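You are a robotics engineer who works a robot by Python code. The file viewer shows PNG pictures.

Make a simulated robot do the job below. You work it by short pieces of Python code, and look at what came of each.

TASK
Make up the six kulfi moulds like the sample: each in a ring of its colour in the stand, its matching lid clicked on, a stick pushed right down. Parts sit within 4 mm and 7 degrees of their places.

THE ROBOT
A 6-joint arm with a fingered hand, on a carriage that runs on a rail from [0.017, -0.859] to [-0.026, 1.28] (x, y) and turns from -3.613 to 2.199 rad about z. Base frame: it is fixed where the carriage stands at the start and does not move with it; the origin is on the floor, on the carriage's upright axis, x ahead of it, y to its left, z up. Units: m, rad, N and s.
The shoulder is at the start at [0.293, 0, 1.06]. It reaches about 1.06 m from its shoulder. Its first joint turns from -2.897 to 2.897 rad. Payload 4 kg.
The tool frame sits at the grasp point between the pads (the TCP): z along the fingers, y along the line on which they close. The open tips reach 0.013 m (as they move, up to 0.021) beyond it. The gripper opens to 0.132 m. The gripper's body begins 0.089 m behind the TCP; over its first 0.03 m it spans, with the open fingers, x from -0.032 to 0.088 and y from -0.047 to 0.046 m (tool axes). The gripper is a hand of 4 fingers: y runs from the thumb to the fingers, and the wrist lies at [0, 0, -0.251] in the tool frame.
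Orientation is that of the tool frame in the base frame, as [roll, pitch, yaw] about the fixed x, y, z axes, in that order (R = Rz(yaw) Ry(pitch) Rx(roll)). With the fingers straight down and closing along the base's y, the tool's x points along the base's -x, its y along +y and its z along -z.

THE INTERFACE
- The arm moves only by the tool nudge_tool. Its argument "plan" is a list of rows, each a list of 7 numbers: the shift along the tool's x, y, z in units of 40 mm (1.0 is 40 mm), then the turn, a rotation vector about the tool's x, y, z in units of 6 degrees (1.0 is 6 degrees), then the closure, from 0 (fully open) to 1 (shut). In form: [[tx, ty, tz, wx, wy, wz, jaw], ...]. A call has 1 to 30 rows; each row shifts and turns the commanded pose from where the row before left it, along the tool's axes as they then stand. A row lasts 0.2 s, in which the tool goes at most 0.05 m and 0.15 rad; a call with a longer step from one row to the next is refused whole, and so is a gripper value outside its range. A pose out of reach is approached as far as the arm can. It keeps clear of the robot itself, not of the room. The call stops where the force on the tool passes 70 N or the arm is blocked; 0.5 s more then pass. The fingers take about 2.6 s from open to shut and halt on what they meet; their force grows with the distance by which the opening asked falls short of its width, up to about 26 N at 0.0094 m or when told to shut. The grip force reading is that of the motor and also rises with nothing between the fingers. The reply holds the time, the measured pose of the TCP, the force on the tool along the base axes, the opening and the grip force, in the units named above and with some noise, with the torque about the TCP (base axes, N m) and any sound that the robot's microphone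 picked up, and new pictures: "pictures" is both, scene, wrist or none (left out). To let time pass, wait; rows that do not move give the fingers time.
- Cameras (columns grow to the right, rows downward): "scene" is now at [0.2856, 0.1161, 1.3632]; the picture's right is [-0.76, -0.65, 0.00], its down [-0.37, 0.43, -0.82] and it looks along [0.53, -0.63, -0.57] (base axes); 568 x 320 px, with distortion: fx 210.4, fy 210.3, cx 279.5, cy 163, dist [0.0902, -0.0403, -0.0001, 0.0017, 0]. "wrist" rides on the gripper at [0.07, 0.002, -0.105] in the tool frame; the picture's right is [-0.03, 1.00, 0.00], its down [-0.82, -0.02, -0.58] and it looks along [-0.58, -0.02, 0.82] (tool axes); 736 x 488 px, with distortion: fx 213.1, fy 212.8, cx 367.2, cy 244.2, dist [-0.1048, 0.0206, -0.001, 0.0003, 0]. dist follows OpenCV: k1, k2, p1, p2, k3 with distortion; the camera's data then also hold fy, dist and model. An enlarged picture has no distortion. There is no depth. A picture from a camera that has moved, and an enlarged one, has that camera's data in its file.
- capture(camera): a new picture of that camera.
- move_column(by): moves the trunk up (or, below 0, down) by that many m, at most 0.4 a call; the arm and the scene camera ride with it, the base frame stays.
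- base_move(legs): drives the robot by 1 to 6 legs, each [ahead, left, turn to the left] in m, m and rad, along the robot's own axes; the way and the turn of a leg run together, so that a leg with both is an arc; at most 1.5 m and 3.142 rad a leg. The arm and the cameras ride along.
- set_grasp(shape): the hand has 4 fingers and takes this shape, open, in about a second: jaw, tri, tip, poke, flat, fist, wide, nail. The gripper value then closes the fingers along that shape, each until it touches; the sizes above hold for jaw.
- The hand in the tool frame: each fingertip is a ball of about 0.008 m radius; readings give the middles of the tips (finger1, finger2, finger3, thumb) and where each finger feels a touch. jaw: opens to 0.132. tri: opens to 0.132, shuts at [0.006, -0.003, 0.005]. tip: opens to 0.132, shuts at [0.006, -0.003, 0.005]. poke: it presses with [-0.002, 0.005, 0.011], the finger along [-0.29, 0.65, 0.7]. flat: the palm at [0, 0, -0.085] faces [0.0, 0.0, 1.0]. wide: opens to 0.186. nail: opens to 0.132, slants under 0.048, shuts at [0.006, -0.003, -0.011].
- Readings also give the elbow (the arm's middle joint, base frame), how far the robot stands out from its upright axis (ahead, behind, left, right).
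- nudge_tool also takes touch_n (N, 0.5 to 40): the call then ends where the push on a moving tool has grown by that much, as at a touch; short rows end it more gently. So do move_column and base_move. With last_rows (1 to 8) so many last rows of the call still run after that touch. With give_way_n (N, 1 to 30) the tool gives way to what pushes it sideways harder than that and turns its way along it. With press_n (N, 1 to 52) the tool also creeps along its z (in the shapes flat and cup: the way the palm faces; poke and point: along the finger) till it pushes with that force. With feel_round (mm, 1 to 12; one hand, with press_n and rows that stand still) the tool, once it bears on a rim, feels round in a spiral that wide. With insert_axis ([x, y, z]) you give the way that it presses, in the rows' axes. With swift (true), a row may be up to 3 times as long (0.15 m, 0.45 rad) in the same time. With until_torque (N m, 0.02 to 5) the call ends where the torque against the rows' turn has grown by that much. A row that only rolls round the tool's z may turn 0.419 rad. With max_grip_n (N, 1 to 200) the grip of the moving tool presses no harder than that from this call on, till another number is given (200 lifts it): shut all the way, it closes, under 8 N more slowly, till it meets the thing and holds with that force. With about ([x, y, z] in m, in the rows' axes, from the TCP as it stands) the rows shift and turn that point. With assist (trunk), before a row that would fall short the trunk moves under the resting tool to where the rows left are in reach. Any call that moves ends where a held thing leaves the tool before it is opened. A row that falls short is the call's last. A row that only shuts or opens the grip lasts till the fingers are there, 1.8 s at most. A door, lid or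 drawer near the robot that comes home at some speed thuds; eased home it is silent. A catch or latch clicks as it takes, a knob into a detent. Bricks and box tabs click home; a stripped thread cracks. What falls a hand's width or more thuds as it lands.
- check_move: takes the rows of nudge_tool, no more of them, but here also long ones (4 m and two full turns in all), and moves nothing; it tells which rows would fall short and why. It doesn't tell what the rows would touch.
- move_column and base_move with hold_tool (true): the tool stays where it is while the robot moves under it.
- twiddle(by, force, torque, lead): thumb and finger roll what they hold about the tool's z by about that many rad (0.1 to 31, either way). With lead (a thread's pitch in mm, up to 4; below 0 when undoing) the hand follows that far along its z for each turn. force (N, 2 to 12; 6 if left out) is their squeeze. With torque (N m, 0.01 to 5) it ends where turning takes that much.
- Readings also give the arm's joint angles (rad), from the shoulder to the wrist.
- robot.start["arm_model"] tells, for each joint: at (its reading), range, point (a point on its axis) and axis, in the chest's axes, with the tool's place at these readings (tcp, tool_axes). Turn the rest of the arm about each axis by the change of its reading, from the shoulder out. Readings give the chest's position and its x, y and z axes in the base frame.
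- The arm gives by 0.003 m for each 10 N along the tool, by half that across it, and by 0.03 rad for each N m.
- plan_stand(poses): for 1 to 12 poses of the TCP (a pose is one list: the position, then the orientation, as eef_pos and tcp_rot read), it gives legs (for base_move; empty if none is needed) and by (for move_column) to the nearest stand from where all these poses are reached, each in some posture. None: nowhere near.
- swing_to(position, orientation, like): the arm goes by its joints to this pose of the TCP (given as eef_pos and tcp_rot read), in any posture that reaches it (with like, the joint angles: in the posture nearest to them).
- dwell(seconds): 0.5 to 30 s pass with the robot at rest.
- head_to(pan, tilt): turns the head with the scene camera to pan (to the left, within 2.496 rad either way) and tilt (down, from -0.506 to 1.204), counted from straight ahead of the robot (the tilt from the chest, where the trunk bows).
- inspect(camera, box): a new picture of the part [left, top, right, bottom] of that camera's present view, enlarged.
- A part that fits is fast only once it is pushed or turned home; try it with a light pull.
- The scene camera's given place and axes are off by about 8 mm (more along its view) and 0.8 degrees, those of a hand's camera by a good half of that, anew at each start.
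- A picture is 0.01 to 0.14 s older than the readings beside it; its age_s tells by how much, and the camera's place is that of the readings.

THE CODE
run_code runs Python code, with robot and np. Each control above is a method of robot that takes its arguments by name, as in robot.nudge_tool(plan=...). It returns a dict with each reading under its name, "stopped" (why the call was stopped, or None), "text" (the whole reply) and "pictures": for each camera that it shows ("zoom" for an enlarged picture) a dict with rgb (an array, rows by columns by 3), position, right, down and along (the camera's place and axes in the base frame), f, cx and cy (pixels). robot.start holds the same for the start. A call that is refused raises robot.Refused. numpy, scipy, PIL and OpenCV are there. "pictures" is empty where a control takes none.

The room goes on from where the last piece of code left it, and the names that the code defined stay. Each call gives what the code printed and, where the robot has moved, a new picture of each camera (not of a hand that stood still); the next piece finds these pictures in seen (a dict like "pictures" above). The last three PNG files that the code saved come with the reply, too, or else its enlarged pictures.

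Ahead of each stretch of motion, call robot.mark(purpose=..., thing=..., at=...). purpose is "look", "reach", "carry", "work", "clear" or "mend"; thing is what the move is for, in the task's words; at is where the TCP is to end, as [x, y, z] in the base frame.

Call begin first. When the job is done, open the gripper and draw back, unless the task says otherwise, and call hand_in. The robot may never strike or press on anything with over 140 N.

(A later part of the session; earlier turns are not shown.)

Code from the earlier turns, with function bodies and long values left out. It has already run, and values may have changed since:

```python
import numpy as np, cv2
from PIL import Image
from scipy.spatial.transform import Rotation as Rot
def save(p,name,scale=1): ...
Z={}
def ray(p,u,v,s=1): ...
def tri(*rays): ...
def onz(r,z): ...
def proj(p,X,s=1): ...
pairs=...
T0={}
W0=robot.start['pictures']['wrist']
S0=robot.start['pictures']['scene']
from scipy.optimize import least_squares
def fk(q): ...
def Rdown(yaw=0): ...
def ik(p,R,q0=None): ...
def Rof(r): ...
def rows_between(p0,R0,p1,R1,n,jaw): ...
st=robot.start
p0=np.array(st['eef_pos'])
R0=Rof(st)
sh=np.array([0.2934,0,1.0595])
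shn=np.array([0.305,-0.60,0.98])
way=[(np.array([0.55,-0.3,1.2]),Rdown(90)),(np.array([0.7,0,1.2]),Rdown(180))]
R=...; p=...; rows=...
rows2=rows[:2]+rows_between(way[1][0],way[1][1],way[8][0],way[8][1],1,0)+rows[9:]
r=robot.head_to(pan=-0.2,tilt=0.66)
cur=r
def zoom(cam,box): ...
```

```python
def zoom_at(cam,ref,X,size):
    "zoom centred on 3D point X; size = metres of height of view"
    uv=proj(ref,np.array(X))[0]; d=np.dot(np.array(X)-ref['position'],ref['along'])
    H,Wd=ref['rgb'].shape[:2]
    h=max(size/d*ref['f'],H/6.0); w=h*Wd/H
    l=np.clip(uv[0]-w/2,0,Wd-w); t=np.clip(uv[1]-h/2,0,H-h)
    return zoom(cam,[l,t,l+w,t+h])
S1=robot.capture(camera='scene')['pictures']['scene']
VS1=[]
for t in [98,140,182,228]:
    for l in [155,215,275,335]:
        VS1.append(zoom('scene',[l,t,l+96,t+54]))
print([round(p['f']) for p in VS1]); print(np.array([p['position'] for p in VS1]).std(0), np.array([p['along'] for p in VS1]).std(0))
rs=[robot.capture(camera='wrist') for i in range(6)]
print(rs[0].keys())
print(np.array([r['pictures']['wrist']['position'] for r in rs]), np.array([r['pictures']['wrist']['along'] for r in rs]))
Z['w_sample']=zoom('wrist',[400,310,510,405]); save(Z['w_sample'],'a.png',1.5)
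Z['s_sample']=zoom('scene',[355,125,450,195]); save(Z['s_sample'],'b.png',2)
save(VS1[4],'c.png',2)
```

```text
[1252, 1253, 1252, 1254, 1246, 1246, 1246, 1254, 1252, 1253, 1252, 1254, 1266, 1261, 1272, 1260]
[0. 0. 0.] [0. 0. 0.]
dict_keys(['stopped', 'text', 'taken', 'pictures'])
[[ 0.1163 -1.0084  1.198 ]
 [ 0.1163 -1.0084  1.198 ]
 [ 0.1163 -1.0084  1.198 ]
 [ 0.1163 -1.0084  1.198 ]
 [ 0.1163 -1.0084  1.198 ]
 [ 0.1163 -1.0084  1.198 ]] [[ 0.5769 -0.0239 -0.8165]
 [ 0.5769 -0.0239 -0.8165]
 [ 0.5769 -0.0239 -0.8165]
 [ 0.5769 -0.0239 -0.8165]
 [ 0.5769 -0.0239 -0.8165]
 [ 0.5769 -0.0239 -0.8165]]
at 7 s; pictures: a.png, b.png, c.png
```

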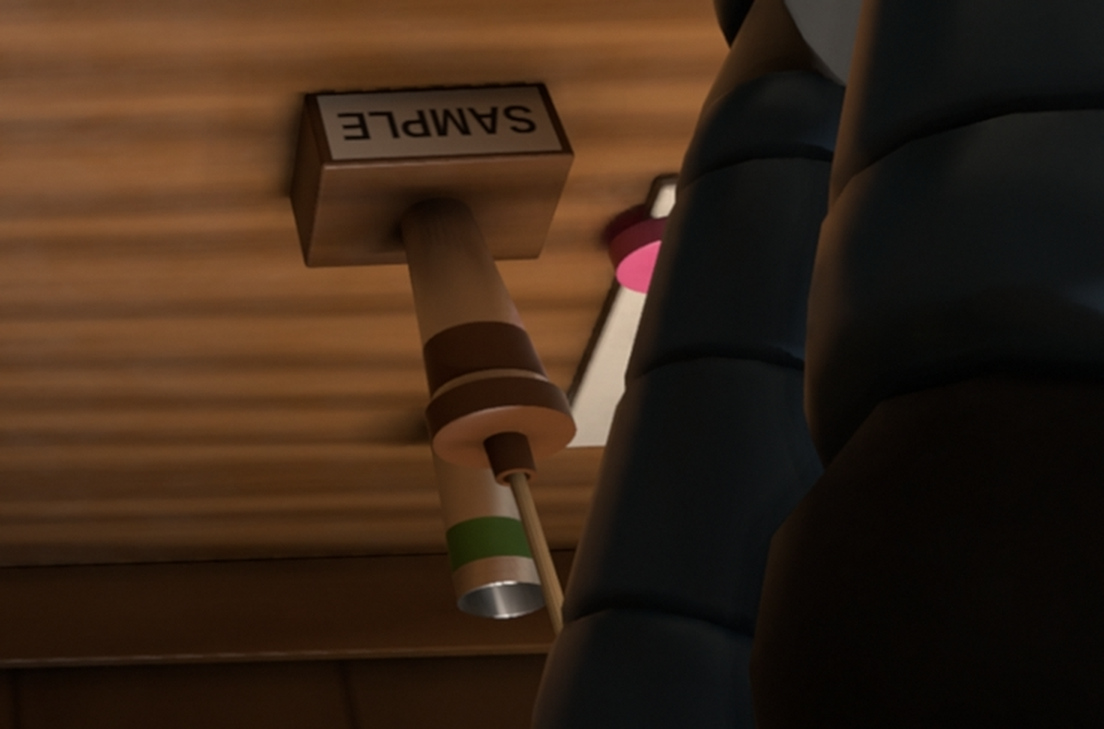

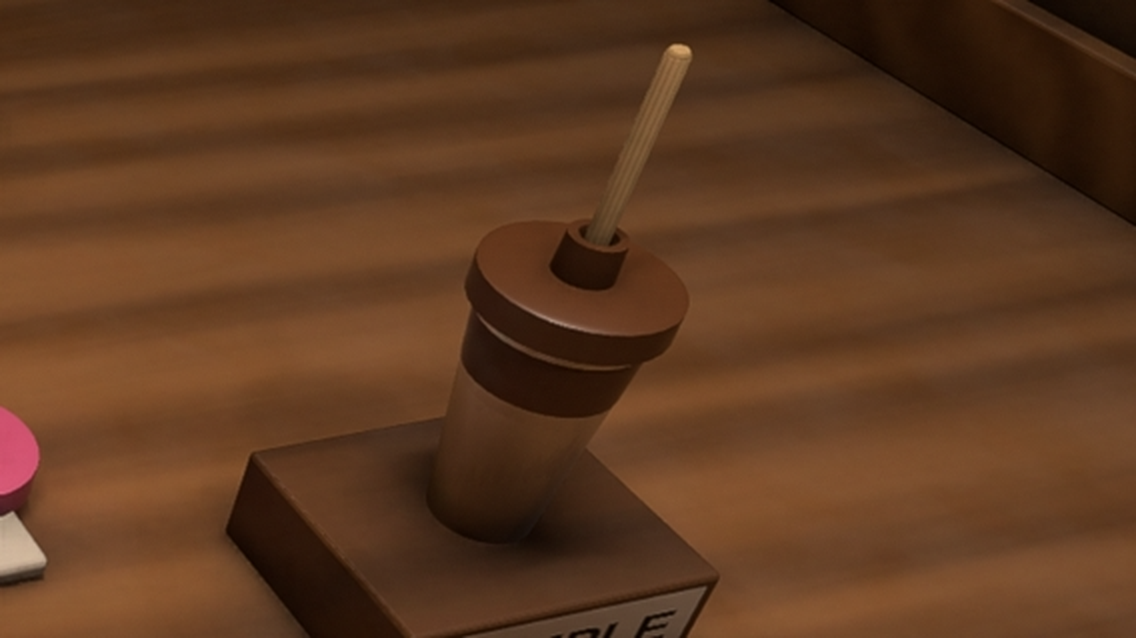

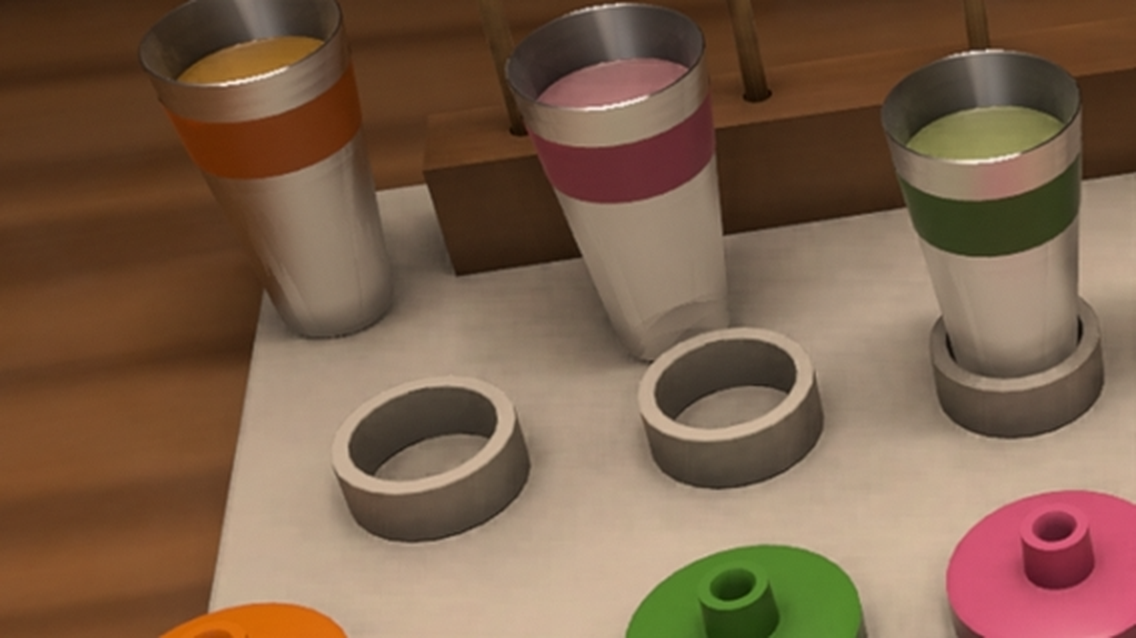

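```python
from scipy.interpolate import PchipInterpolator
LOG=[]
CMD={'p':np.array(cur['eef_pos']),'R':Rof(cur),'jaw':0.0}
def mkrows(path,p,R):
    rows=[]
    for pn,Rn,j in path:
        rows.append([float(x) for x in list(R.T@(pn-p)/0.04)+list(np.degrees(Rot.from_matrix(R.T@Rn).as_rotvec())/6)+[np.clip(j,0,1)]])
        p,R=pn,Rn
    return rows
def yawof(R): 
    return np.degrees(np.arctan2(-R[1,0],-R[0,0]))
def spline(pts,R1=None,jaw=None,vmax=0.04,wmax=0.13,ease=True,nmin=1,rfrac=(0,1),jfrac=(0,0.7)):
    "smooth path from CMD through pts; orientation slerp to R1; returns list of (p,R,jaw)"
    P=np.vstack([CMD['p']]+[np.array(x,float) for x in pts]); R0=CMD['R']; R1=R0 if R1 is None else R1
    j0=CMD['jaw']; j1=j0 if jaw is None else jaw
    d=np.r_[0,np.cumsum(np.maximum(np.linalg.norm(np.diff(P,axis=0),axis=1),1e-6))]
    f=PchipInterpolator(d/d[-1],P)
    uu=np.linspace(0,1,400);Q=f(uu);s=np.r_[0,np.cumsum(np.linalg.norm(np.diff(Q,axis=0),axis=1)+1e-12)]
    rv=Rot.from_matrix(R0.T@R1).as_rotvec()
    for n in range(nmin,200):
        t=np.arange(1,n+1)/n
        if ease and n>2:
            k=np.arange(n)+0.5; w=np.minimum(1,np.minimum(k+0.3,n-k+0.1)/2.2); t=np.cumsum(w)/w.sum()
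        ps=f(np.interp(t*s[-1],s,uu))
        tr=np.clip((t-rfrac[0])/(rfrac[1]-rfrac[0]),0,1); tj=np.clip((t-jfrac[0])/(jfrac[1]-jfrac[0]),0,1)
        if np.linalg.norm(np.diff(np.vstack([P[0],ps]),axis=0),axis=1).max()<=vmax+1e-9 and np.diff(np.r_[0,tr]).max()*np.linalg.norm(rv)<=wmax: break
    return [(ps[i],R0@Rot.from_rotvec(rv*tr[i]).as_matrix(),j0+(j1-j0)*tj[i]) for i in range(n)]
def show(r,extra=''):
    R=Rof(r); e=np.degrees(Rot.from_matrix(R@CMD['R'].T).as_rotvec())
    print(f"t={r['clock']} pos={np.array(r['eef_pos'])} err_mm={np.round((np.array(r['eef_pos'])-CMD['p'])*1000,1)} rot_err={np.round(e,2)} F={r['force']} M={r['moment']} w={r['width']} gf={r['grip_force']} stop={r['stopped']}",extra)
    known=['clock','eef_pos','tcp_rot','force','moment','width','grip_force','shape','fingertips','joint angles','elbow','trunk travel','robot x','stands out','chest','head pan']
    for l in r['text'].split('\n'):
        if not any(l.startswith(k) for k in known): print('   >',l)
def run(path,check=False,quiet=False,**kw):
    global cur
    rows=mkrows(path,CMD['p'],CMD['R'])
    if check:
        t=robot.check_move(plan=rows)['text']
        if 'every row is in reach' not in t: print(t); raise RuntimeError('reach')
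    r=robot.nudge_tool(plan=rows,**kw); cur=r
    CMD['p'],CMD['R'],CMD['jaw']=np.array(path[-1][0]),path[-1][1],path[-1][2]
    LOG.append({k:v for k,v in r.items() if k!='pictures'})
    if not quiet: show(r)
    return r
robot.mark(purpose='reach',thing='green kulfi mould',at=[0.66,-0.76,1.12])
path=spline([(0.45,-0.93,1.115),(0.66,-0.76,1.12)],Rdown(100),jaw=0.0,vmax=0.045)
print(len(path))
r=run(path,check=True,pictures='both'); print(r['joint angles'],r['chest position'])
```

```text
16
t=10.1 pos=[ 0.6616 -0.7598  1.1179] err_mm=[ 1.6  0.2 -2.1] rot_err=[ 0.12 -0.01 -0.21] F=[0.3, -0.7, -0.1] M=[0.01, -0.02, 0.0] w=0.1322 gf=0.0 stop=None 
   > joints allow a turn about the tool's z of: [0.349, -5.585]
[0.372, -0.127, 0.0, 1.901, 0.0, 1.367, 2.581] [0.3252, -0.6229, 0.982]
at 10 s; pictures: scene, wrist
```

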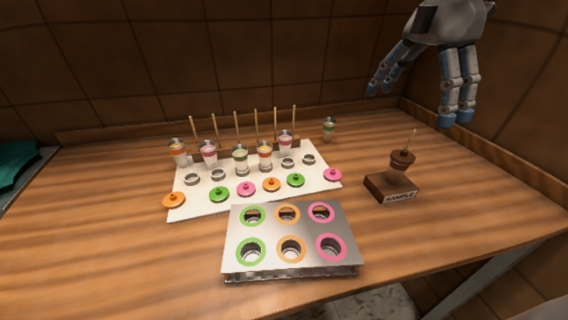

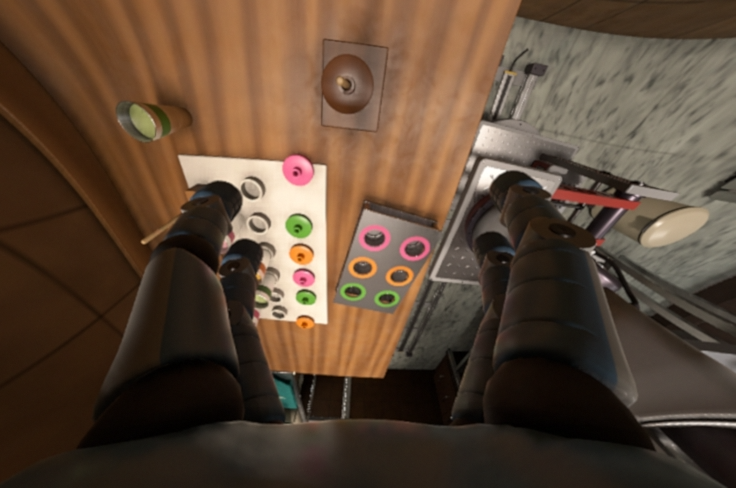

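```python
W2=r['pictures']['wrist']
def toolpose_from_wrist(p):
    return None
VW2=[zoom('wrist',b) for b in [[325,210,448,292],[325,250,448,332],[230,145,353,227],[230,200,353,282],[230,255,353,337],[90,75,213,157],[290,40,413,130]]]
save(VW2[0],'a.png',1.5);save(VW2[2],'b.png',1.5);save(VW2[5],'c.png',1.5)
for p in VW2: print(p['f'],p['cx'],p['cy'],p['position'])
Rt=Rof(r);print(Rt.T@(W2['position']-np.array(r['eef_pos'])),Rt.T@W2['right'],Rt.T@W2['down'],Rt.T@W2['along'])
Rt=Rof(robot.start);print(Rt.T@(W0['position']-np.array(robot.start['eef_pos'])),Rt.T@W0['right'],Rt.T@W0['down'],Rt.T@W0['along'])
print(r['eef_pos'],r['tcp_rot'],type(r['tcp_rot']))
```

```text
1238.0 252.4 202.4 [ 0.6696 -0.8289  1.221 ]
1217.6 252.3 -33.5 [ 0.6696 -0.8289  1.221 ]
1167.8 808.8 580.5 [ 0.6696 -0.8289  1.221 ]
1202.7 814.4 261.3 [ 0.6696 -0.8289  1.221 ]
1171.0 810.0 -59.9 [ 0.6696 -0.8289  1.221 ]
1017.7 1527.7 930.2 [ 0.6696 -0.8289  1.221 ]
952.1 447.0 1012.4 [ 0.6696 -0.8289  1.221 ]
[ 0.0692  0.0038 -0.1032] [-0.0247  0.9997 -0.    ] [-0.8187 -0.0201 -0.574 ] [-0.5738 -0.0141  0.819 ]
[ 0.0702  0.0013 -0.1035] [-0.0247  0.9997 -0.0014] [-0.816  -0.021  -0.5778] [-0.5776 -0.0131  0.8162]
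[0.6616, -0.7598, 1.1179] [-3.141, 0.002, -1.4] <class 'list'>
at 10 s; pictures: a.png, b.png, c.png
```

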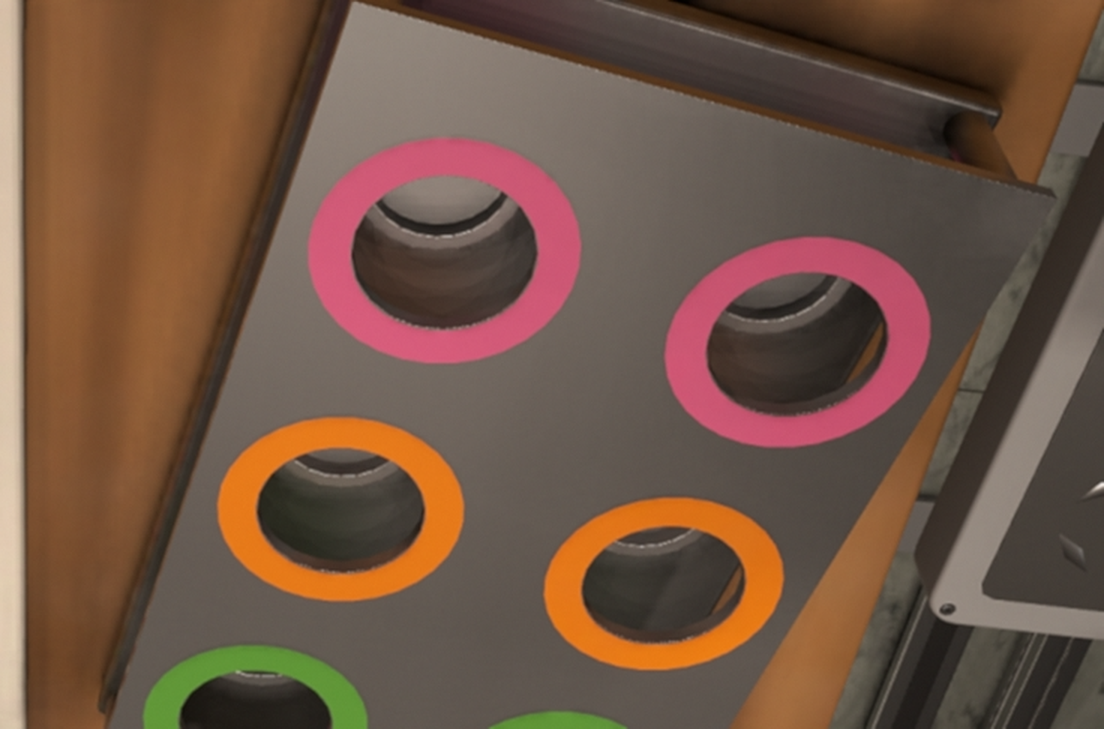

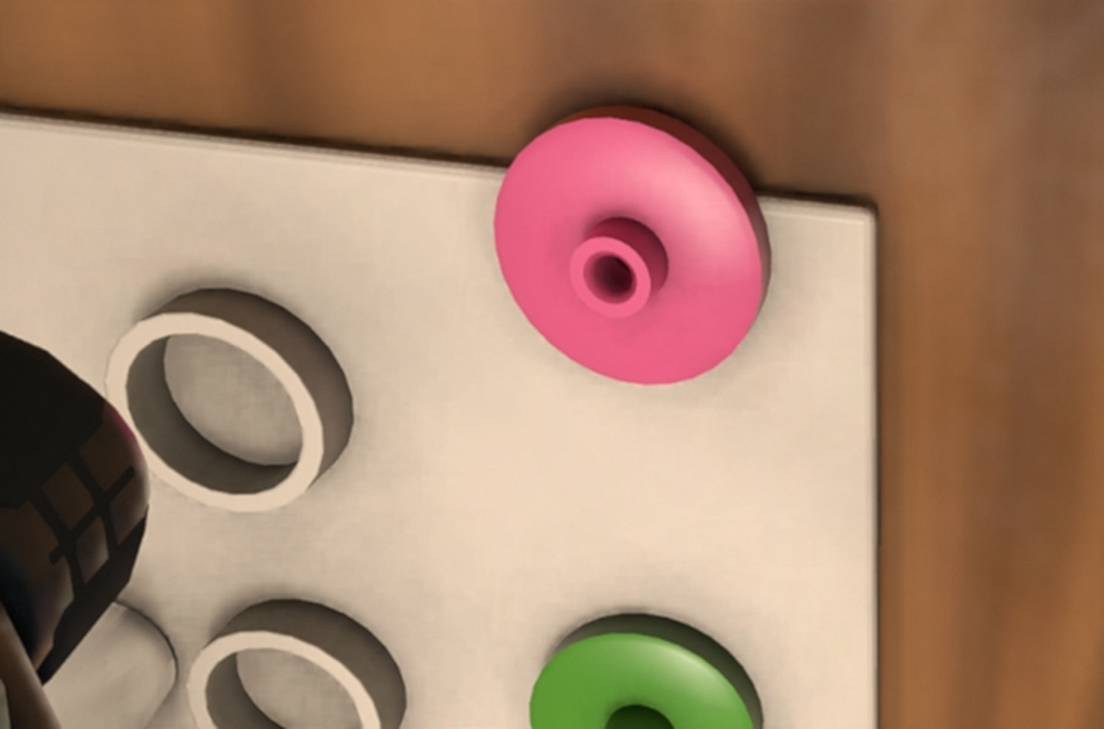

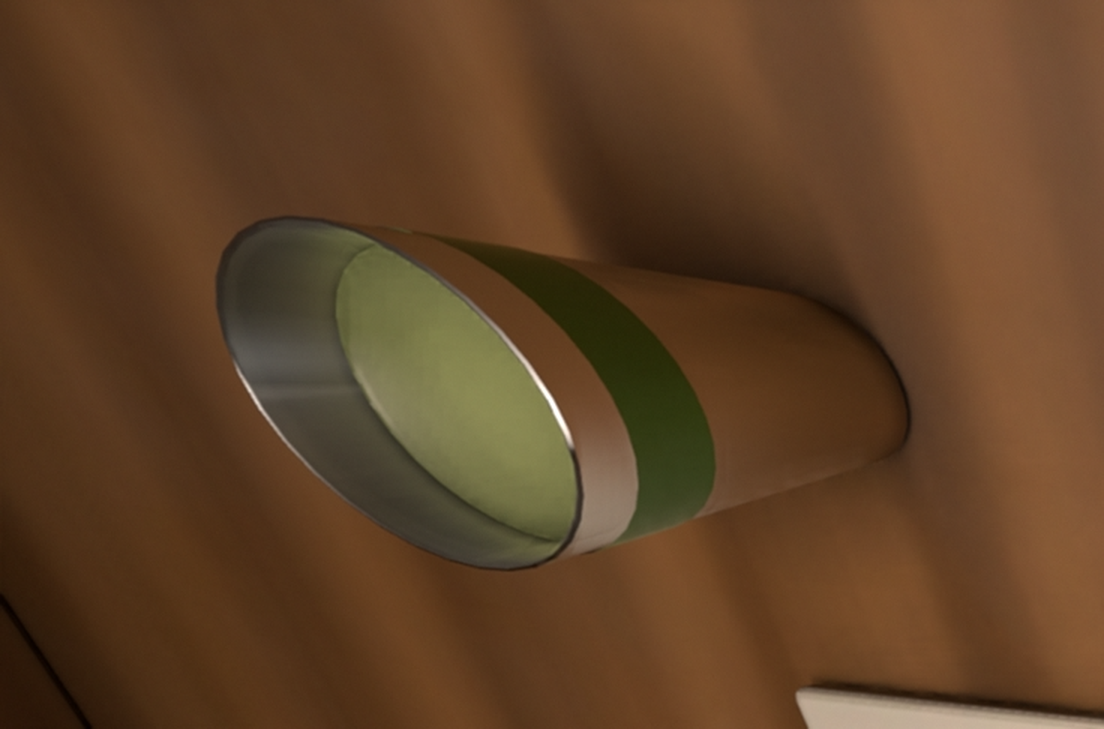

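```python
from scipy.ndimage import map_coordinates, gaussian_filter
DEL={'scene':np.zeros(6),'wrist':np.zeros(6)}
def campose(p,delta=None):
    R=np.array([p['right'],p['down'],p['along']],float).T
    U,_,Vt=np.linalg.svd(R);R=U@Vt
    d=DEL[p['cam']] if delta is None else delta
    return np.array(p['position'])+R@d[:3], R@Rot.from_rotvec(d[3:]).as_matrix()
def cor(p,delta=None):
    o,R=campose(p,delta); q=dict(p); q.update(position=o,right=R[:,0],down=R[:,1],along=R[:,2]); return q
def pj(p,X,delta=None): return proj(cor(p,delta),X)
def ry(p,u,v,s=1,delta=None): return ray(cor(p,delta),u,v,s)
def circ(c,r,ang,n=None):
    if n is None: e1,e2=np.array([1.,0,0]),np.array([0,1.,0])
    else:
        n=np.array(n)/np.linalg.norm(n); e1=np.cross([0,1.,0],n);e1/=np.linalg.norm(e1);e2=np.cross(n,e1)
    return np.array(c)+r*(np.outer(np.cos(ang),e1)+np.outer(np.sin(ang),e2))
def fimg(p):
    if '_f' not in p: p['_f']=gaussian_filter(p['rgb'].astype(np.float32),(0.8,0.8,0))
    return p['_f']
def edge_search(p,uv,nrm,w,thr=3.0):
    im=fimg(p);H,Wd=im.shape[:2]
    t=np.arange(-w-1,w+1.01,0.5)
    pts=uv[:,None,:]+t[None,:,None]*nrm[:,None,:]
    ok=(pts[...,0].min(1)>2)&(pts[...,0].max(1)<Wd-3)&(pts[...,1].min(1)>2)&(pts[...,1].max(1)<H-3)
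    tan=np.stack([-nrm[:,1],nrm[:,0]],1)
    prof=0
    for k in (-1,0,1):
        q=pts+k*tan[:,None,:]
        prof=prof+np.stack([map_coordinates(im[...,c],[q[...,1],q[...,0]],order=1,mode='nearest') for c in range(3)],-1)/3
    g=np.linalg.norm(prof[:,2:]-prof[:,:-2],axis=-1);tt=t[1:-1]
    gw=g*np.exp(-0.5*(tt/(w*0.9))**2)
    i=np.argmax(gw[:,1:-1],1)+1;a=np.arange(len(i))
    y0,y1,y2=g[a,i-1],g[a,i],g[a,i+1]
    ok&=(y1>=y0-0.3)&(y1>=y2-0.3)&(y1>thr)
    off=np.clip(0.5*(y0-y2)/np.minimum(y0-2*y1+y2,-1e-6),-1,1)*0.5
    return uv+(tt[i]+off)[:,None]*nrm,ok
def circ_edges(p,c,r,w,ang=None,n=None,thr=3.0):
    ang=np.linspace(0,2*np.pi,48,endpoint=False) if ang is None else ang
    uv=pj(p,circ(c,r,ang,n));uv2=pj(p,circ(c,r,ang+1e-3,n))
    t=uv2-uv;t/=np.linalg.norm(t,axis=1)[:,None];nr=np.stack([t[:,1],-t[:,0]],1)
    e,ok=edge_search(p,uv,nr,w,thr)
    return ang[ok],e[ok],nr[ok]
def draw(p,curves,name,s=2,pts=()):
    im=cv2.resize(p['rgb'],None,fx=s,fy=s,interpolation=cv2.INTER_CUBIC)
    for X in curves:
        uv=(pj(p,X)+0.5)*s-0.5
        for a in uv:
            if abs(a).max()<5000: cv2.circle(im,(int(a[0]*16),int(a[1]*16)),12,(0,255,255),-1,cv2.LINE_AA,4)
    for a in pts: cv2.circle(im,(int(((a[0]+.5)*s-.5)*16),int(((a[1]+.5)*s-.5)*16)),16,(255,0,0),-1,cv2.LINE_AA,4)
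    if name: Image.fromarray(im).save(name)
    return im
for k in ['s1','s2','s3']: Z[k]['cam']='scene'
for k in ['w1','w2','w3']: Z[k]['cam']='wrist'
for p,c in ((S0,'scene'),(S1,'scene'),(W0,'wrist'),(W2,'wrist')): p['cam']=c
# hand-picked points for a first joint fit
OBS=[]
for k,(a,b) in pairs.items():
    OBS.append((k,Z[a[0]],a[1],a[2],2));OBS.append((k,Z[b[0]],b[1],b[2],1.5))
for k,u,v in [('lidG1',128,573),('lidP1',301,540),('lidO2',465,509),('lidG2',622,480),('lidP2',858,447),('mP1',59,286),('mG1',261,311),('mO2',421,287),('mP2',555,215),('mG2',839,132),('st2',95,91),('st3',232,76),('st5',489,47),('st6',611,34),('trayc2',917,550)]:
    OBS.append((k,Z['t_mid'],u,v,2))
for k,u,v in [('ringGfar',310,172),('ringOfar',536,161),('standc1',171,97),('standc2',1026,471)]: OBS.append((k,Z['t_stand'],u,v,2))
OBS+=[('ringOfar',VW2[0],341,509,1.5),('standc2',VW2[0],1055,196,1.5),('lidP2',VW2[2],610,276,1.5),('trayc2',VW2[2],874,208,1.5),('mG2',VW2[5],400,393,1.5),('cup1',VS1[4],425,435,2),('mO1 rim',VS1[4],243,40,2)]
names=list(pairs)
def res(x):
    D={'scene':x[:6],'wrist':x[6:12]};X=dict(zip(names,x[12:].reshape(-1,3)));o=[]
    for k,p,u,v,s in OBS:
        o.append((pj(p,X[k],D[p['cam']])[0]-((np.array([u,v])+.5)/s-.5))/p['f']*1000)
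    return np.r_[np.concatenate(o),x[:3]/0.008,x[3:6]/0.012,x[6:9]/0.004,x[9:12]/0.007]
x0=np.r_[np.zeros(12),np.concatenate([T0[k] for k in names])]
s=least_squares(res,x0,loss='soft_l1',x_scale=0.01)
print(s.x[:6],s.x[6:12]);rr=s.fun[:-12].reshape(-1,2);print('rms mrad',rr.std())
DEL['scene']=s.x[:6].copy();DEL['wrist']=s.x[6:12].copy()
T1=dict(zip(names,s.x[12:].reshape(-1,3)))
for k in names: print(k,T1[k],[list(np.round(rr[i],1)) for i,o in enumerate(OBS) if o[0]==k])
```

```text
[-0.001  -0.0018  0.0008 -0.011   0.0091  0.0109] [-0.0003  0.0111  0.0025 -0.0046 -0.0034  0.0094]
rms mrad 0.6540928863919684
lidO1 top [ 0.7695 -0.2755  0.8898] [[np.float64(0.2), np.float64(1.1)], [np.float64(-0.2), np.float64(0.8)]]
lidG1 [ 0.763  -0.3843  0.8893] [[np.float64(0.4), np.float64(0.5)], [np.float64(-0.2), np.float64(-0.3)], [np.float64(-0.3), np.float64(-0.8)]]
lidP1 [ 0.7655 -0.4542  0.8891] [[np.float64(-0.1), np.float64(-0.3)], [np.float64(-0.0), np.float64(-0.2)], [np.float64(-0.1), np.float64(-0.0)]]
lidO2 [ 0.768  -0.5238  0.889 ] [[np.float64(-0.3), np.float64(-0.5)], [np.float64(0.0), np.float64(0.0)], [np.float64(0.0), np.float64(0.4)]]
lidG2 [ 0.7705 -0.5941  0.8888] [[np.float64(-0.3), np.float64(-0.3)], [np.float64(0.5), np.float64(0.1)], [np.float64(0.5), np.float64(0.3)]]
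lidP2 [ 0.7675 -0.7033  0.8887] [[np.float64(-0.0), np.float64(-0.1)], [np.float64(1.2), np.float64(0.4)], [np.float64(0.8), np.float64(0.2)], [np.float64(0.0), np.float64(-0.1)]]
mO1 rim [ 0.9148 -0.2804  0.952 ] [[np.float64(0.4), np.float64(0.6)], [np.float64(0.1), np.float64(-0.5)], [np.float64(-0.1), np.float64(-2.0)]]
mP1 [ 0.8849 -0.3665  0.9521] [[np.float64(0.2), np.float64(0.3)], [np.float64(-0.6), np.float64(-0.9)], [np.float64(-0.7), np.float64(-1.4)]]
mG1 [ 0.8422 -0.4517  0.9532] [[np.float64(0.2), np.float64(0.2)], [np.float64(-0.1), np.float64(-0.4)], [np.float64(-0.2), np.float64(-0.6)]]
mO2 [ 0.8445 -0.5214  0.9527] [[np.float64(-0.1), np.float64(-0.5)], [np.float64(0.0), np.float64(-0.2)], [np.float64(-0.0), np.float64(0.1)]]
mP2 [ 0.8915 -0.5935  0.9521] [[np.float64(-0.0), np.float64(-0.1)], [np.float64(-0.7), np.float64(-0.2)], [np.float64(-0.7), np.float64(-0.0)]]
mG2 [ 0.9564 -0.7683  0.9424] [[np.float64(-1.5), np.float64(0.2)], [np.float64(-3.9), np.float64(-0.2)], [np.float64(-0.2), np.float64(-0.1)], [np.float64(0.0), np.float64(0.1)]]
st1 [ 0.934  -0.3337  1.0168] [[np.float64(-0.0), np.float64(-0.3)], [np.float64(0.1), np.float64(-0.2)]]
st2 [ 0.9365 -0.3941  1.0166] [[np.float64(-0.2), np.float64(-0.3)], [np.float64(-0.1), np.float64(0.3)], [np.float64(0.0), np.float64(0.6)]]
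st3 [ 0.9382 -0.4542  1.0166] [[np.float64(-0.1), np.float64(0.1)], [np.float64(-0.3), np.float64(0.2)], [np.float64(-0.2), np.float64(0.3)]]
st5 [ 0.942  -0.5741  1.0165] [[np.float64(-0.1), np.float64(-0.2)], [np.float64(0.2), np.float64(0.2)], [np.float64(0.2), np.float64(0.3)]]
st6 [ 0.9434 -0.6341  1.0163] [[np.float64(-0.1), np.float64(-0.1)], [np.float64(-0.1), np.float64(0.2)], [np.float64(-0.0), np.float64(0.3)]]
st1 base [ 0.935  -0.3336  0.9014] [[np.float64(0.1), np.float64(0.6)], [np.float64(-0.1), np.float64(0.4)]]
ringGfar [ 0.6487 -0.4587  0.9045] [[np.float64(0.3), np.float64(-0.3)], [np.float64(0.9), np.float64(-0.6)], [np.float64(0.3), np.float64(-0.5)]]
ringOfar [ 0.6371 -0.5334  0.9037] [[np.float64(-0.5), np.float64(0.0)], [np.float64(0.1), np.float64(-1.2)], [np.float64(-0.0), np.float64(-1.9)], [np.float64(0.6), np.float64(-0.0)]]
standc1 [ 0.6915 -0.4153  0.9045] [[np.float64(-0.6), np.float64(-1.8)], [np.float64(0.2), np.float64(-0.1)], [np.float64(0.2), np.float64(0.6)]]
standc2 [ 0.5031 -0.6375  0.9034] [[np.float64(0.1), np.float64(0.2)], [np.float64(-0.0), np.float64(1.1)], [np.float64(-0.9), np.float64(0.2)], [np.float64(0.7), np.float64(-0.6)]]
trayc [ 0.7068 -0.2665  0.8651] [[np.float64(0.2), np.float64(1.0)], [np.float64(-0.2), np.float64(0.8)]]
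trayc2 [ 0.7224 -0.7151  0.8632] [[np.float64(0.7), np.float64(-0.3)], [np.float64(-0.0), np.float64(-0.2)], [np.float64(1.4), np.float64(2.3)], [np.float64(-1.5), np.float64(0.5)]]
cup1 [ 0.8384 -0.3118  0.8825] [[np.float64(0.3), np.float64(1.2)], [np.float64(0.4), np.float64(0.9)], [np.float64(0.4), np.float64(-0.0)]]
at 10 s; pictures: none, as the robot has not moved
```

```python
RINGS={}
for k,u,v in [('Gf',310,172),('Of',536,161),('Pf',757,148),('Gn',301,400),('On',562,384),('Pn',817,368)]:
    RINGS[k]=onz(ry(Z['t_stand'],u,v,2),0.904); print(k,RINGS[k])
def dist_at(p,a,b,z,s): return np.linalg.norm(onz(ry(p,*a,s),z)-onz(ry(p,*b,s),z))
print('ring outer',dist_at(Z['t_stand'],(464,385),(660,385),0.904,2),'inner',dist_at(Z['t_stand'],(495,383),(629,383),0.904,2))
print('lid',dist_at(Z['t_mid'],(407,535),(526,535),0.878,2),'nub',dist_at(Z['t_mid'],(448,509),(483,509),0.889,2))
print('mould rim',dist_at(Z['t_mid'],(369,287),(474,287),0.9527,2))
print('cup',dist_at(Z['t_mid'],(527,385),(614,385),0.882,2))
print('stick',dist_at(Z['t_mid'],(483,60),(496,60),1.01,2))
CUPS={'c1':T1['cup1'],'c2':onz(ry(Z['t_mid'],124,461,2),0.882),'c5':onz(ry(Z['t_mid'],570,385,2),0.882),'c6':onz(ry(Z['t_mid'],707,364,2),0.882)}
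print(CUPS)
ang=np.linspace(0,2*np.pi,40,endpoint=False)
cv=[circ(c,0.029,ang) for c in RINGS.values()]+[circ(c,0.0195,ang) for c in RINGS.values()]
for k in T1:
    if k.startswith('lid'): cv+=[circ(T1[k]-[0,0,0.011],0.0245,ang),circ(T1[k],0.007,ang[::2]),circ(T1[k]-[0,0,0.021],0.0245,ang)]
    if k[0]=='m': cv+=[circ(T1[k],0.022,ang)]
for c in CUPS.values(): cv+=[circ(c,0.02,ang)]
draw(VW2[0],cv,'a.png',1.5);draw(VW2[2],cv,'b.png',1.5);draw(Z['t_mid'],cv,'c.png',2);
```

```text
Gf [ 0.6489 -0.4586  0.904 ]
Of [ 0.6359 -0.533   0.904 ]
Pf [ 0.6238 -0.6072  0.904 ]
Gn [ 0.5694 -0.4456  0.904 ]
On [ 0.5569 -0.52    0.904 ]
Pn [ 0.5445 -0.594   0.904 ]
ring outer 0.05687107647998266 inner 0.038928357315882844
lid 0.050748556340454075 nub 0.014838560068273703
mould rim 0.045947318593838
cup 0.04193872774636859
stick 0.006153904694426011
{'c1': array([ 0.8384, -0.3118,  0.8825]), 'c2': array([ 0.8423, -0.382 ,  0.882 ]), 'c5': array([ 0.8499, -0.5917,  0.882 ]), 'c6': array([ 0.8506, -0.6616,  0.882 ])}
at 10 s; pictures: a.png, b.png, c.png
```

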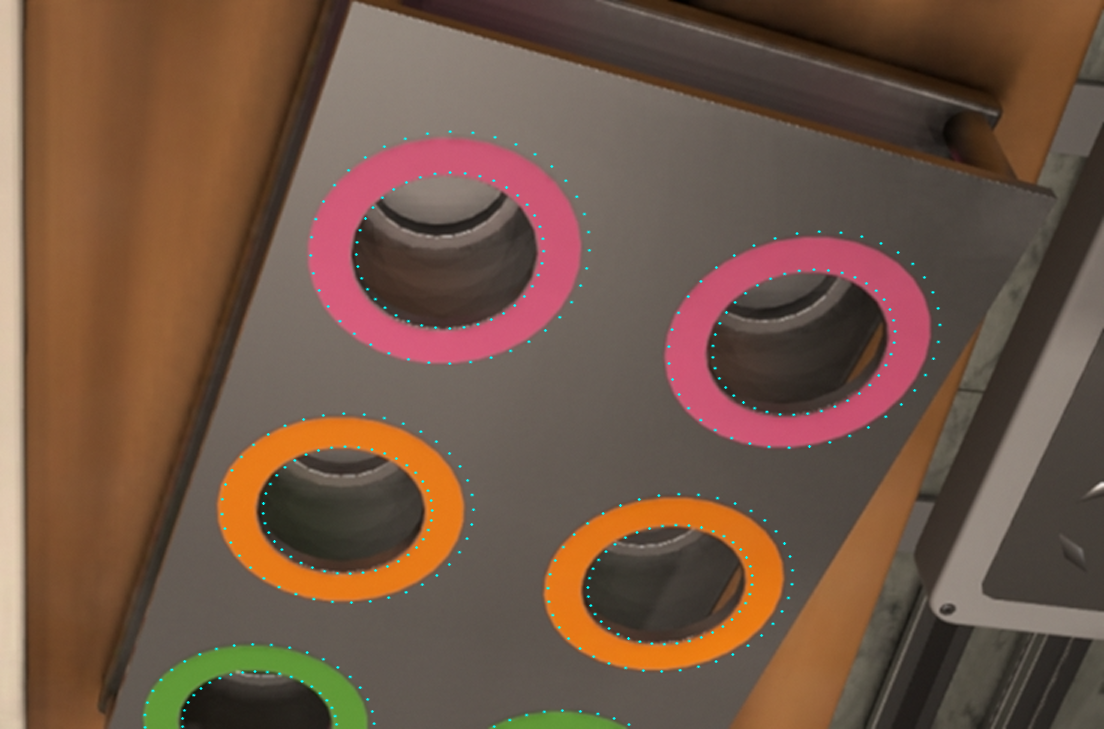

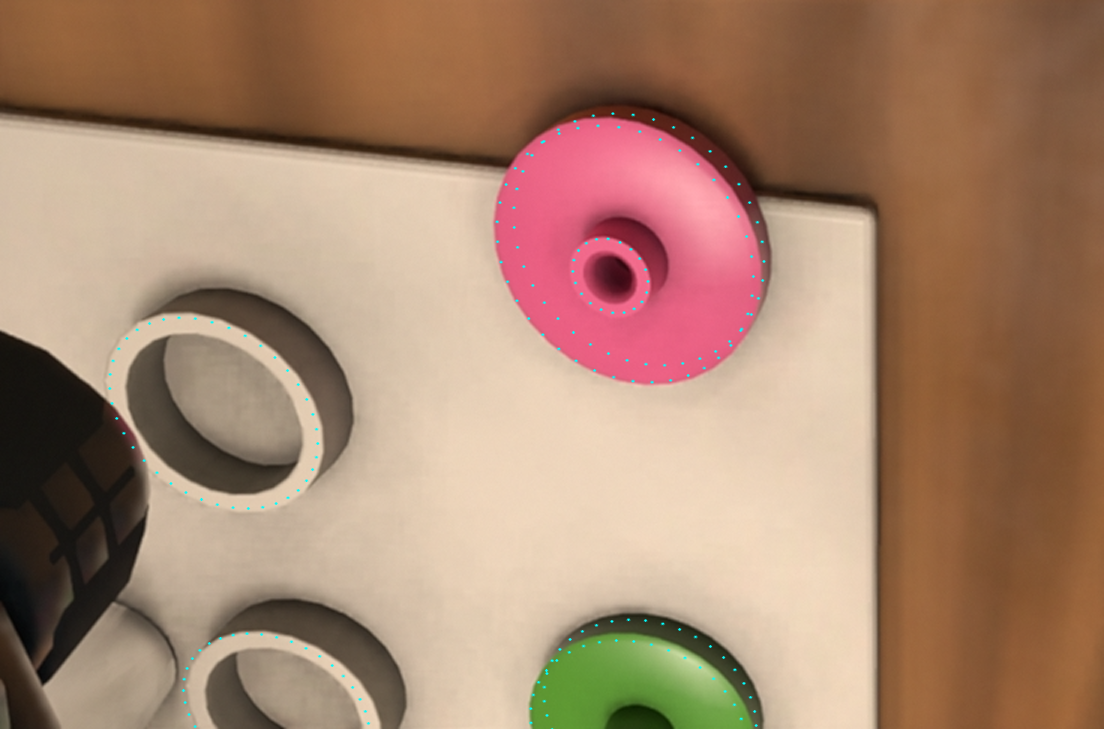

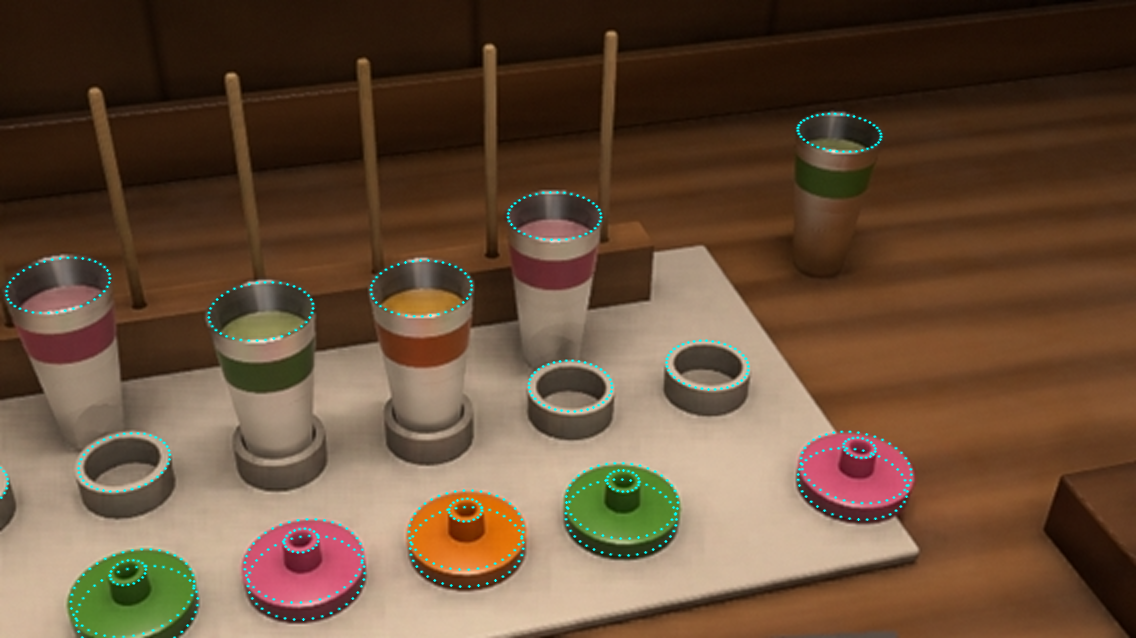

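```python
PAR={'zs':0.904,'Ro':0.028,'Ri':0.0192,'zc':0.882,'Rc':0.020,'Rci':0.0165,'zl':0.877,'Rl':0.0245,'zn':0.889,'Rh':0.0045,'Rn':0.007,'Rm':0.022}
CIR=[]  # (obj, zkey, rkey)
for k,c in RINGS.items(): PAR[k+'.x'],PAR[k+'.y']=c[:2]; CIR+=[(k,'zs','Ro'),(k,'zs','Ri')]
for k,c in CUPS.items(): PAR[k+'.x'],PAR[k+'.y']=c[:2]; CIR+=[(k,'zc','Rc'),(k,'zc','Rci')]
for k,c in T1.items():
    n=k.split()[0]
    if n.startswith('lid'): PAR[n+'.x'],PAR[n+'.y']=c[:2]; CIR+=[(n,'zl','Rl'),(n,'zn','Rn')]
    if n[0]=='m': PAR[n+'.x'],PAR[n+'.y'],PAR[n+'.z']=c; CIR+=[(n,n+'.z','Rm')]
VIEWS={'S0':[Z['s1'],Z['s2'],Z['s3']],'W0':[Z['w1'],Z['w2'],Z['w3']],'S1':VS1,'W2':VW2[:6]}
EXCL={}  # view -> set of objects not to use
PV={k:np.zeros(6) for k in VIEWS}; EP=np.zeros(3)
def vpose(name,p,D,pv,ep):
    o,R=campose(p,D[p['cam']]+pv)
    if name in('S0','W0'):
        Rz=Rot.from_euler('z',ep[2]).as_matrix(); o=Rz@o+[ep[0],ep[1],0]; R=Rz@R
    return o,R
def vpic(name,p):
    o,R=vpose(name,p,DEL,PV[name],EP); q=dict(p); fimg(p); q['_f']=p['_f']
    q.update(position=o,right=R[:,0],down=R[:,1],along=R[:,2],cam='none'); return q
DEL['none']=np.zeros(6)
def collect(wmm):
    M=[]
    for name,ps in VIEWS.items():
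        for p in ps:
            q=vpic(name,p)
            for (o,zk,rk) in CIR:
                if o in EXCL.get(name,()): continue
                c=np.array([PAR[o+'.x'],PAR[o+'.y'],PAR[zk]]); d=(c-q['position'])@q['along']
                if d<0.03: continue
                uv=pj(q,c)[0];H,Wd=p['rgb'].shape[:2]
                if not(0<uv[0]<Wd and 0<uv[1]<H): continue
                w=float(np.clip(wmm*1e-3/d*p['f'],2,8))
                a,e,n=circ_edges(q,c,PAR[rk],w,np.linspace(0,2*np.pi,24 if rk=='Rn' else 40,endpoint=False),thr=5)
                if len(a)>8: M.append((name,p,o,zk,rk,a,e,n))
    return M
def ba(wmm,pvs=(0.0003,0.0005),eps=(0.003,0.003,0.003),verbose=True):
    global EP
    M=collect(wmm); keys=list(PAR); vn=list(VIEWS); ki={k:i for i,k in enumerate(keys)}
    pics=[];pidx={}
    for m in M:
        if id(m[1]) not in pidx: pidx[id(m[1])]=len(pics);pics.append((m[0],m[1]))
    rep=lambda f:np.concatenate([np.full(len(m[5]),f(m)) for m in M])
    ip=rep(lambda m:pidx[id(m[1])]);ix=rep(lambda m:ki[m[2]+'.x']);iy=rep(lambda m:ki[m[2]+'.y']);iz=rep(lambda m:ki[m[3]]);ir=rep(lambda m:ki[m[4]])
    A=np.concatenate([m[5] for m in M]);E=np.concatenate([m[6] for m in M]);N=np.concatenate([m[7] for m in M])
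    F=np.array([p['f'] for _,p in pics])[ip];C=np.array([[p['cx'],p['cy']] for _,p in pics])[ip]
    iv=np.array([vn.index(n) for n,_ in pics])[ip]
    rp={n:VIEWS[n][0] for n in vn};nk=len(keys);xp=np.array([PAR[k] for k in keys])
    def data(x):
        D={'scene':x[nk:nk+6],'wrist':x[nk+6:nk+12]};ep=x[nk+12:nk+15];pv=x[nk+15:].reshape(-1,6)
        ps=[vpose(n,rp[n],D,pv[i],ep) for i,n in enumerate(vn)]
        O=np.array([a for a,b in ps])[iv];R=np.array([b for a,b in ps])[iv]
        X=np.stack([x[ix]+x[ir]*np.cos(A),x[iy]+x[ir]*np.sin(A),x[iz]],1)-O
        c=np.einsum('nij,ni->nj',R,X);uv=c[:,:2]/c[:,2:]*F[:,None]+C
        return ((uv-E)*N).sum(1)
    x=np.r_[xp,DEL['scene'],DEL['wrist'],EP,np.concatenate([PV[n] for n in vn])]
    mu=np.r_[xp,np.zeros(len(x)-nk)]
    sg=np.r_[np.full(nk,0.01),[0.006]*3,[0.01]*3,[0.004]*3,[0.006]*3,eps,np.concatenate([[pvs[0]]*3+[pvs[1]]*3 if n!='S0' else [0.002]*3+[0.003]*3 for n in vn])]
    for it in range(8):
        r0=data(x);J=np.stack([(data(x+np.eye(len(x))[i]*1e-6)-r0)/1e-6 for i in range(len(x))],1)
        w=1/(1+(r0/0.6)**2)/1.5**2
        Hh=J.T@(J*w[:,None])+np.diag(1/sg**2);g=J.T@(w*r0)+(x-mu)/sg**2
        x=x-np.linalg.solve(Hh,g)
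    sd=np.sqrt(np.diag(np.linalg.inv(Hh)))
    for k in keys: PAR[k]=x[ki[k]]
    DEL['scene']=x[nk:nk+6];DEL['wrist']=x[nk+6:nk+12];EP=x[nk+12:nk+15]
    for i,n in enumerate(vn): PV[n]=x[nk+15+6*i:nk+21+6*i]
    if verbose:
        r0=data(x)
        print('scene',DEL['scene'],'\nwrist',DEL['wrist'],'sd',sd[nk+6:nk+12],'\nEP',EP)
        for i,n in enumerate(vn): print(n,(iv==i).sum(),'med|r|',round(np.median(abs(r0[iv==i])),2),PV[n]*1000)
        print({k:round(float(v),4) for k,v in PAR.items()}); print('sd ring',sd[ki['Of.x']],sd[ki['Of.y']],sd[ki['zs']])
ba(3,verbose=False);ba(2,verbose=False);ba(1.2)
```

```text
scene [-0.0008  0.0005 -0.0001 -0.0113  0.0068  0.006 ] 
wrist [-0.0012  0.0071  0.0026 -0.0073 -0.0006  0.0044] sd [0.0015 0.0017 0.0024 0.0005 0.0021 0.0029] 
EP [-0.002   0.0004 -0.0009]
S0 1962 med|r| 0.15 [-0.2982  1.3216 -2.9287  0.6487 -1.0052 -0.5229]
W0 2341 med|r| 0.16 [-0.0546 -0.1109  0.1944  0.514  -0.1117  0.0696]
S1 2089 med|r| 0.19 [ 0.0046 -0.0284  0.0657 -0.0462  0.045   0.0297]
W2 1456 med|r| 0.18 [ 0.0481  0.1506 -0.18   -0.5648  0.1074 -0.0391]
{'zs': 0.9007, 'Ro': 0.0285, 'Ri': 0.0195, 'zc': 0.878, 'Rc': 0.021, 'Rci': 0.0169, 'zl': 0.872, 'Rl': 0.0258, 'zn': 0.885, 'Rh': 0.0045, 'Rn': 0.0074, 'Rm': 0.0227, 'Gf.x': 0.6489, 'Gf.y': -0.4582, 'Of.x': 0.6368, 'Of.y': -0.5329, 'Pf.x': 0.6247, 'Pf.y': -0.6076, 'Gn.x': 0.5692, 'Gn.y': -0.4454, 'On.x': 0.5571, 'On.y': -0.5201, 'Pn.x': 0.545, 'Pn.y': -0.5948, 'c1.x': 0.8395, 'c1.y': -0.3085, 'c2.x': 0.8421, 'c2.y': -0.3791, 'c5.x': 0.8495, 'c5.y': -0.591, 'c6.x': 0.8519, 'c6.y': -0.6616, 'lidO1.x': 0.7697, 'lidO1.y': -0.2725, 'lidG1.x': 0.7634, 'lidG1.y': -0.3819, 'lidP1.x': 0.7659, 'lidP1.y': -0.4526, 'lidO2.x': 0.7683, 'lidO2.y': -0.5232, 'lidG2.x': 0.7708, 'lidG2.y': -0.5938, 'lidP2.x': 0.7687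, 'lidP2.y': -0.7039, 'mO1.x': 0.9163, 'mO1.y': -0.2765, 'mO1.z': 0.9485, 'mP1.x': 0.886, 'mP1.y': -0.3633, 'mP1.z': 0.9485, 'mG1.x': 0.8441, 'mG1.y': -0.4497, 'mG1.z': 0.9488, 'mO2.x': 0.8464, 'mO2.y': -0.5203, 'mO2.z': 0.949, 'mP2.x': 0.8936, 'mP2.y': -0.5922, 'mP2.z': 0.9488, 'mG2.x': 0.9582, 'mG2.y': -0.7675, 'mG2.z': 0.9401}
sd ring 0.00117130309113175 0.0011478960057128666 0.002399638755126248
at 10 s; pictures: none, as the robot has not moved
```

```python
def J(w): return 1-w/0.132
def xy(o): return np.array([PAR[o+'.x'],PAR[o+'.y']])
def P3(o,z): return np.r_[xy(o),z]
robot.mark(purpose='reach',thing='green kulfi mould',at=list(P3('mG2',0.995)))
path=spline([(0.86,-0.767,1.085),P3('mG2',1.03),P3('mG2',0.995)],Rdown(180),jaw=J(0.062),vmax=0.04,rfrac=(0,0.85),jfrac=(0,0.8))
print(len(path))
r=run(path,check=True,pictures='both'); print(r['joint angles'],r['fingertips'])
def mount(r):
    p=r['pictures']['wrist'];Rt=Rof(r);Rc=np.array([p['right'],p['down'],p['along']]).T
    return Rt.T@(p['position']-np.array(r['eef_pos'])),Rt.T@Rc
MNT=[mount(robot.start),mount(r)];print(MNT[-1])
```

```text
15
t=13.5 pos=[ 0.958  -0.7686  0.9908] err_mm=[-0.2 -1.1 -4.2] rot_err=[ 0.03  0.17 -0.06] F=[-0.4, 0.9, 0.5] M=[0.05, 0.0, 0.01] w=0.0618 gf=0.1 stop=None 
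   > joints allow a turn about the tool's z of: [1.571, -4.363]
[0.209, 0.614, 0.0, 1.223, 0.002, 1.307, 1.347] [[0.0184, 0.0371, 0.0054], [-0.0179, 0.038, 0.0053], [-0.018, -0.0381, 0.005], [0.0179, -0.039, 0.0054]]
(array([ 0.0696,  0.0014, -0.106 ]), array([[-0.0279, -0.8155, -0.5782],
       [ 0.9996, -0.0217, -0.0176],
       [ 0.0018, -0.5784,  0.8157]]))
at 14 s; pictures: scene, wrist
```

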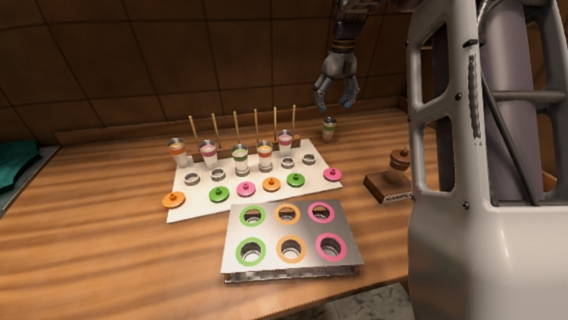

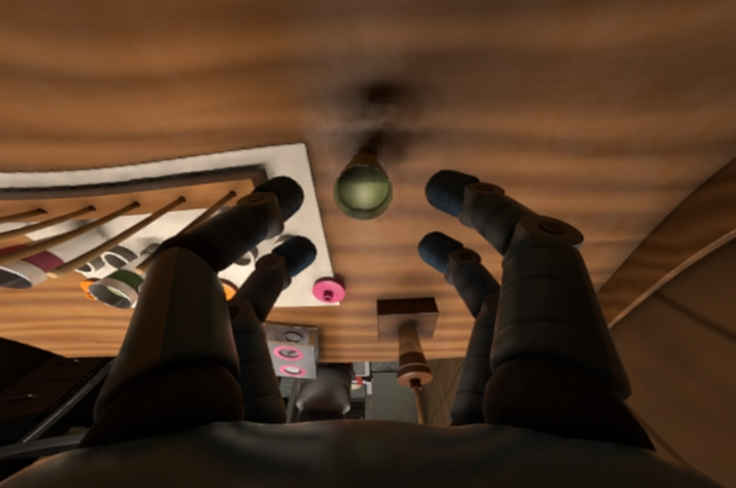

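```python
W3=r['pictures']['wrist'];W3['cam']='wrist'
VW3=[zoom('wrist',b) for b in [[300,145,423,227],[270,265,393,347],[250,310,373,392]]]
VIEWS['W3']=VW3;PV['W3']=np.zeros(6)
EXCL['W3']={'c1','c2','c5','c6','lidO1','lidG1','lidP1','lidO2','lidG2','Gf','Gn','Of','On','mO1','mP1','mG1','mO2','mP2'}
def allcurves():
    return [circ(P3(o,PAR[zk]),PAR[rk],ang) for o,zk,rk in CIR]
ba(4,verbose=False);ba(2,verbose=False);ba(1.2)
draw(vpic('W3',VW3[0]),allcurves(),'a.png',1.5);draw(vpic('W3',VW3[1]),allcurves(),'b.png',1.5)
sz=zoom('scene',[285,75,381,145]);save(sz,'c.png',2)
print(W3['position'],r['eef_pos'])
```

```text
scene [-0.0008  0.0012  0.0004 -0.0113  0.0065  0.0058] 
wrist [-0.0009  0.0071  0.0036 -0.0074 -0.0003  0.004 ] sd [0.0009 0.0014 0.002  0.0004 0.0018 0.0025] 
EP [-0.0024  0.     -0.0011]
S0 1955 med|r| 0.15 [-0.2677  1.1917 -2.5859  0.6357 -1.0481 -0.6653]
W0 2334 med|r| 0.15 [-0.0516 -0.1239  0.1982  0.537  -0.115   0.0581]
S1 2082 med|r| 0.19 [ 0.0039 -0.0237  0.0591 -0.0459  0.0454  0.033 ]
W2 1459 med|r| 0.18 [ 0.0305  0.1796 -0.1963 -0.6031  0.0449  0.0249]
W3 61 med|r| 0.87 [ 0.0159 -0.0159  0.0183  0.015   0.068  -0.0553]
{'zs': 0.9003, 'Ro': 0.0285, 'Ri': 0.0194, 'zc': 0.8776, 'Rc': 0.0209, 'Rci': 0.0169, 'zl': 0.8716, 'Rl': 0.0257, 'zn': 0.8847, 'Rh': 0.0045, 'Rn': 0.0074, 'Rm': 0.0227, 'Gf.x': 0.6485, 'Gf.y': -0.458, 'Of.x': 0.6364, 'Of.y': -0.5327, 'Pf.x': 0.6244, 'Pf.y': -0.6072, 'Gn.x': 0.5688, 'Gn.y': -0.4453, 'On.x': 0.5568, 'On.y': -0.5199, 'Pn.x': 0.5448, 'Pn.y': -0.5945, 'c1.x': 0.8388, 'c1.y': -0.3085, 'c2.x': 0.8414, 'c2.y': -0.379, 'c5.x': 0.8489, 'c5.y': -0.5906, 'c6.x': 0.8513, 'c6.y': -0.6611, 'lidO1.x': 0.769, 'lidO1.y': -0.2726, 'lidG1.x': 0.7628, 'lidG1.y': -0.3818, 'lidP1.x': 0.7653, 'lidP1.y': -0.4524, 'lidO2.x': 0.7678, 'lidO2.y':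 -0.5229, 'lidG2.x': 0.7703, 'lidG2.y': -0.5934, 'lidP2.x': 0.7682, 'lidP2.y': -0.7034, 'mO1.x': 0.9154, 'mO1.y': -0.2764, 'mO1.z': 0.9481, 'mP1.x': 0.8853, 'mP1.y': -0.3632, 'mP1.z': 0.9481, 'mG1.x': 0.8435, 'mG1.y': -0.4495, 'mG1.z': 0.9482, 'mO2.x': 0.8458, 'mO2.y': -0.52, 'mO2.z': 0.9485, 'mP2.x': 0.8929, 'mP2.y': -0.5918, 'mP2.z': 0.9483, 'mG2.x': 0.9573, 'mG2.y': -0.7669, 'mG2.z': 0.9398}
sd ring 0.0006278409445080658 0.0006093468109079221 0.0023241888426175027
[ 1.0279 -0.7701  1.0966] [0.958, -0.7686, 0.9908]
at 14 s; pictures: a.png, b.png, c.png
```

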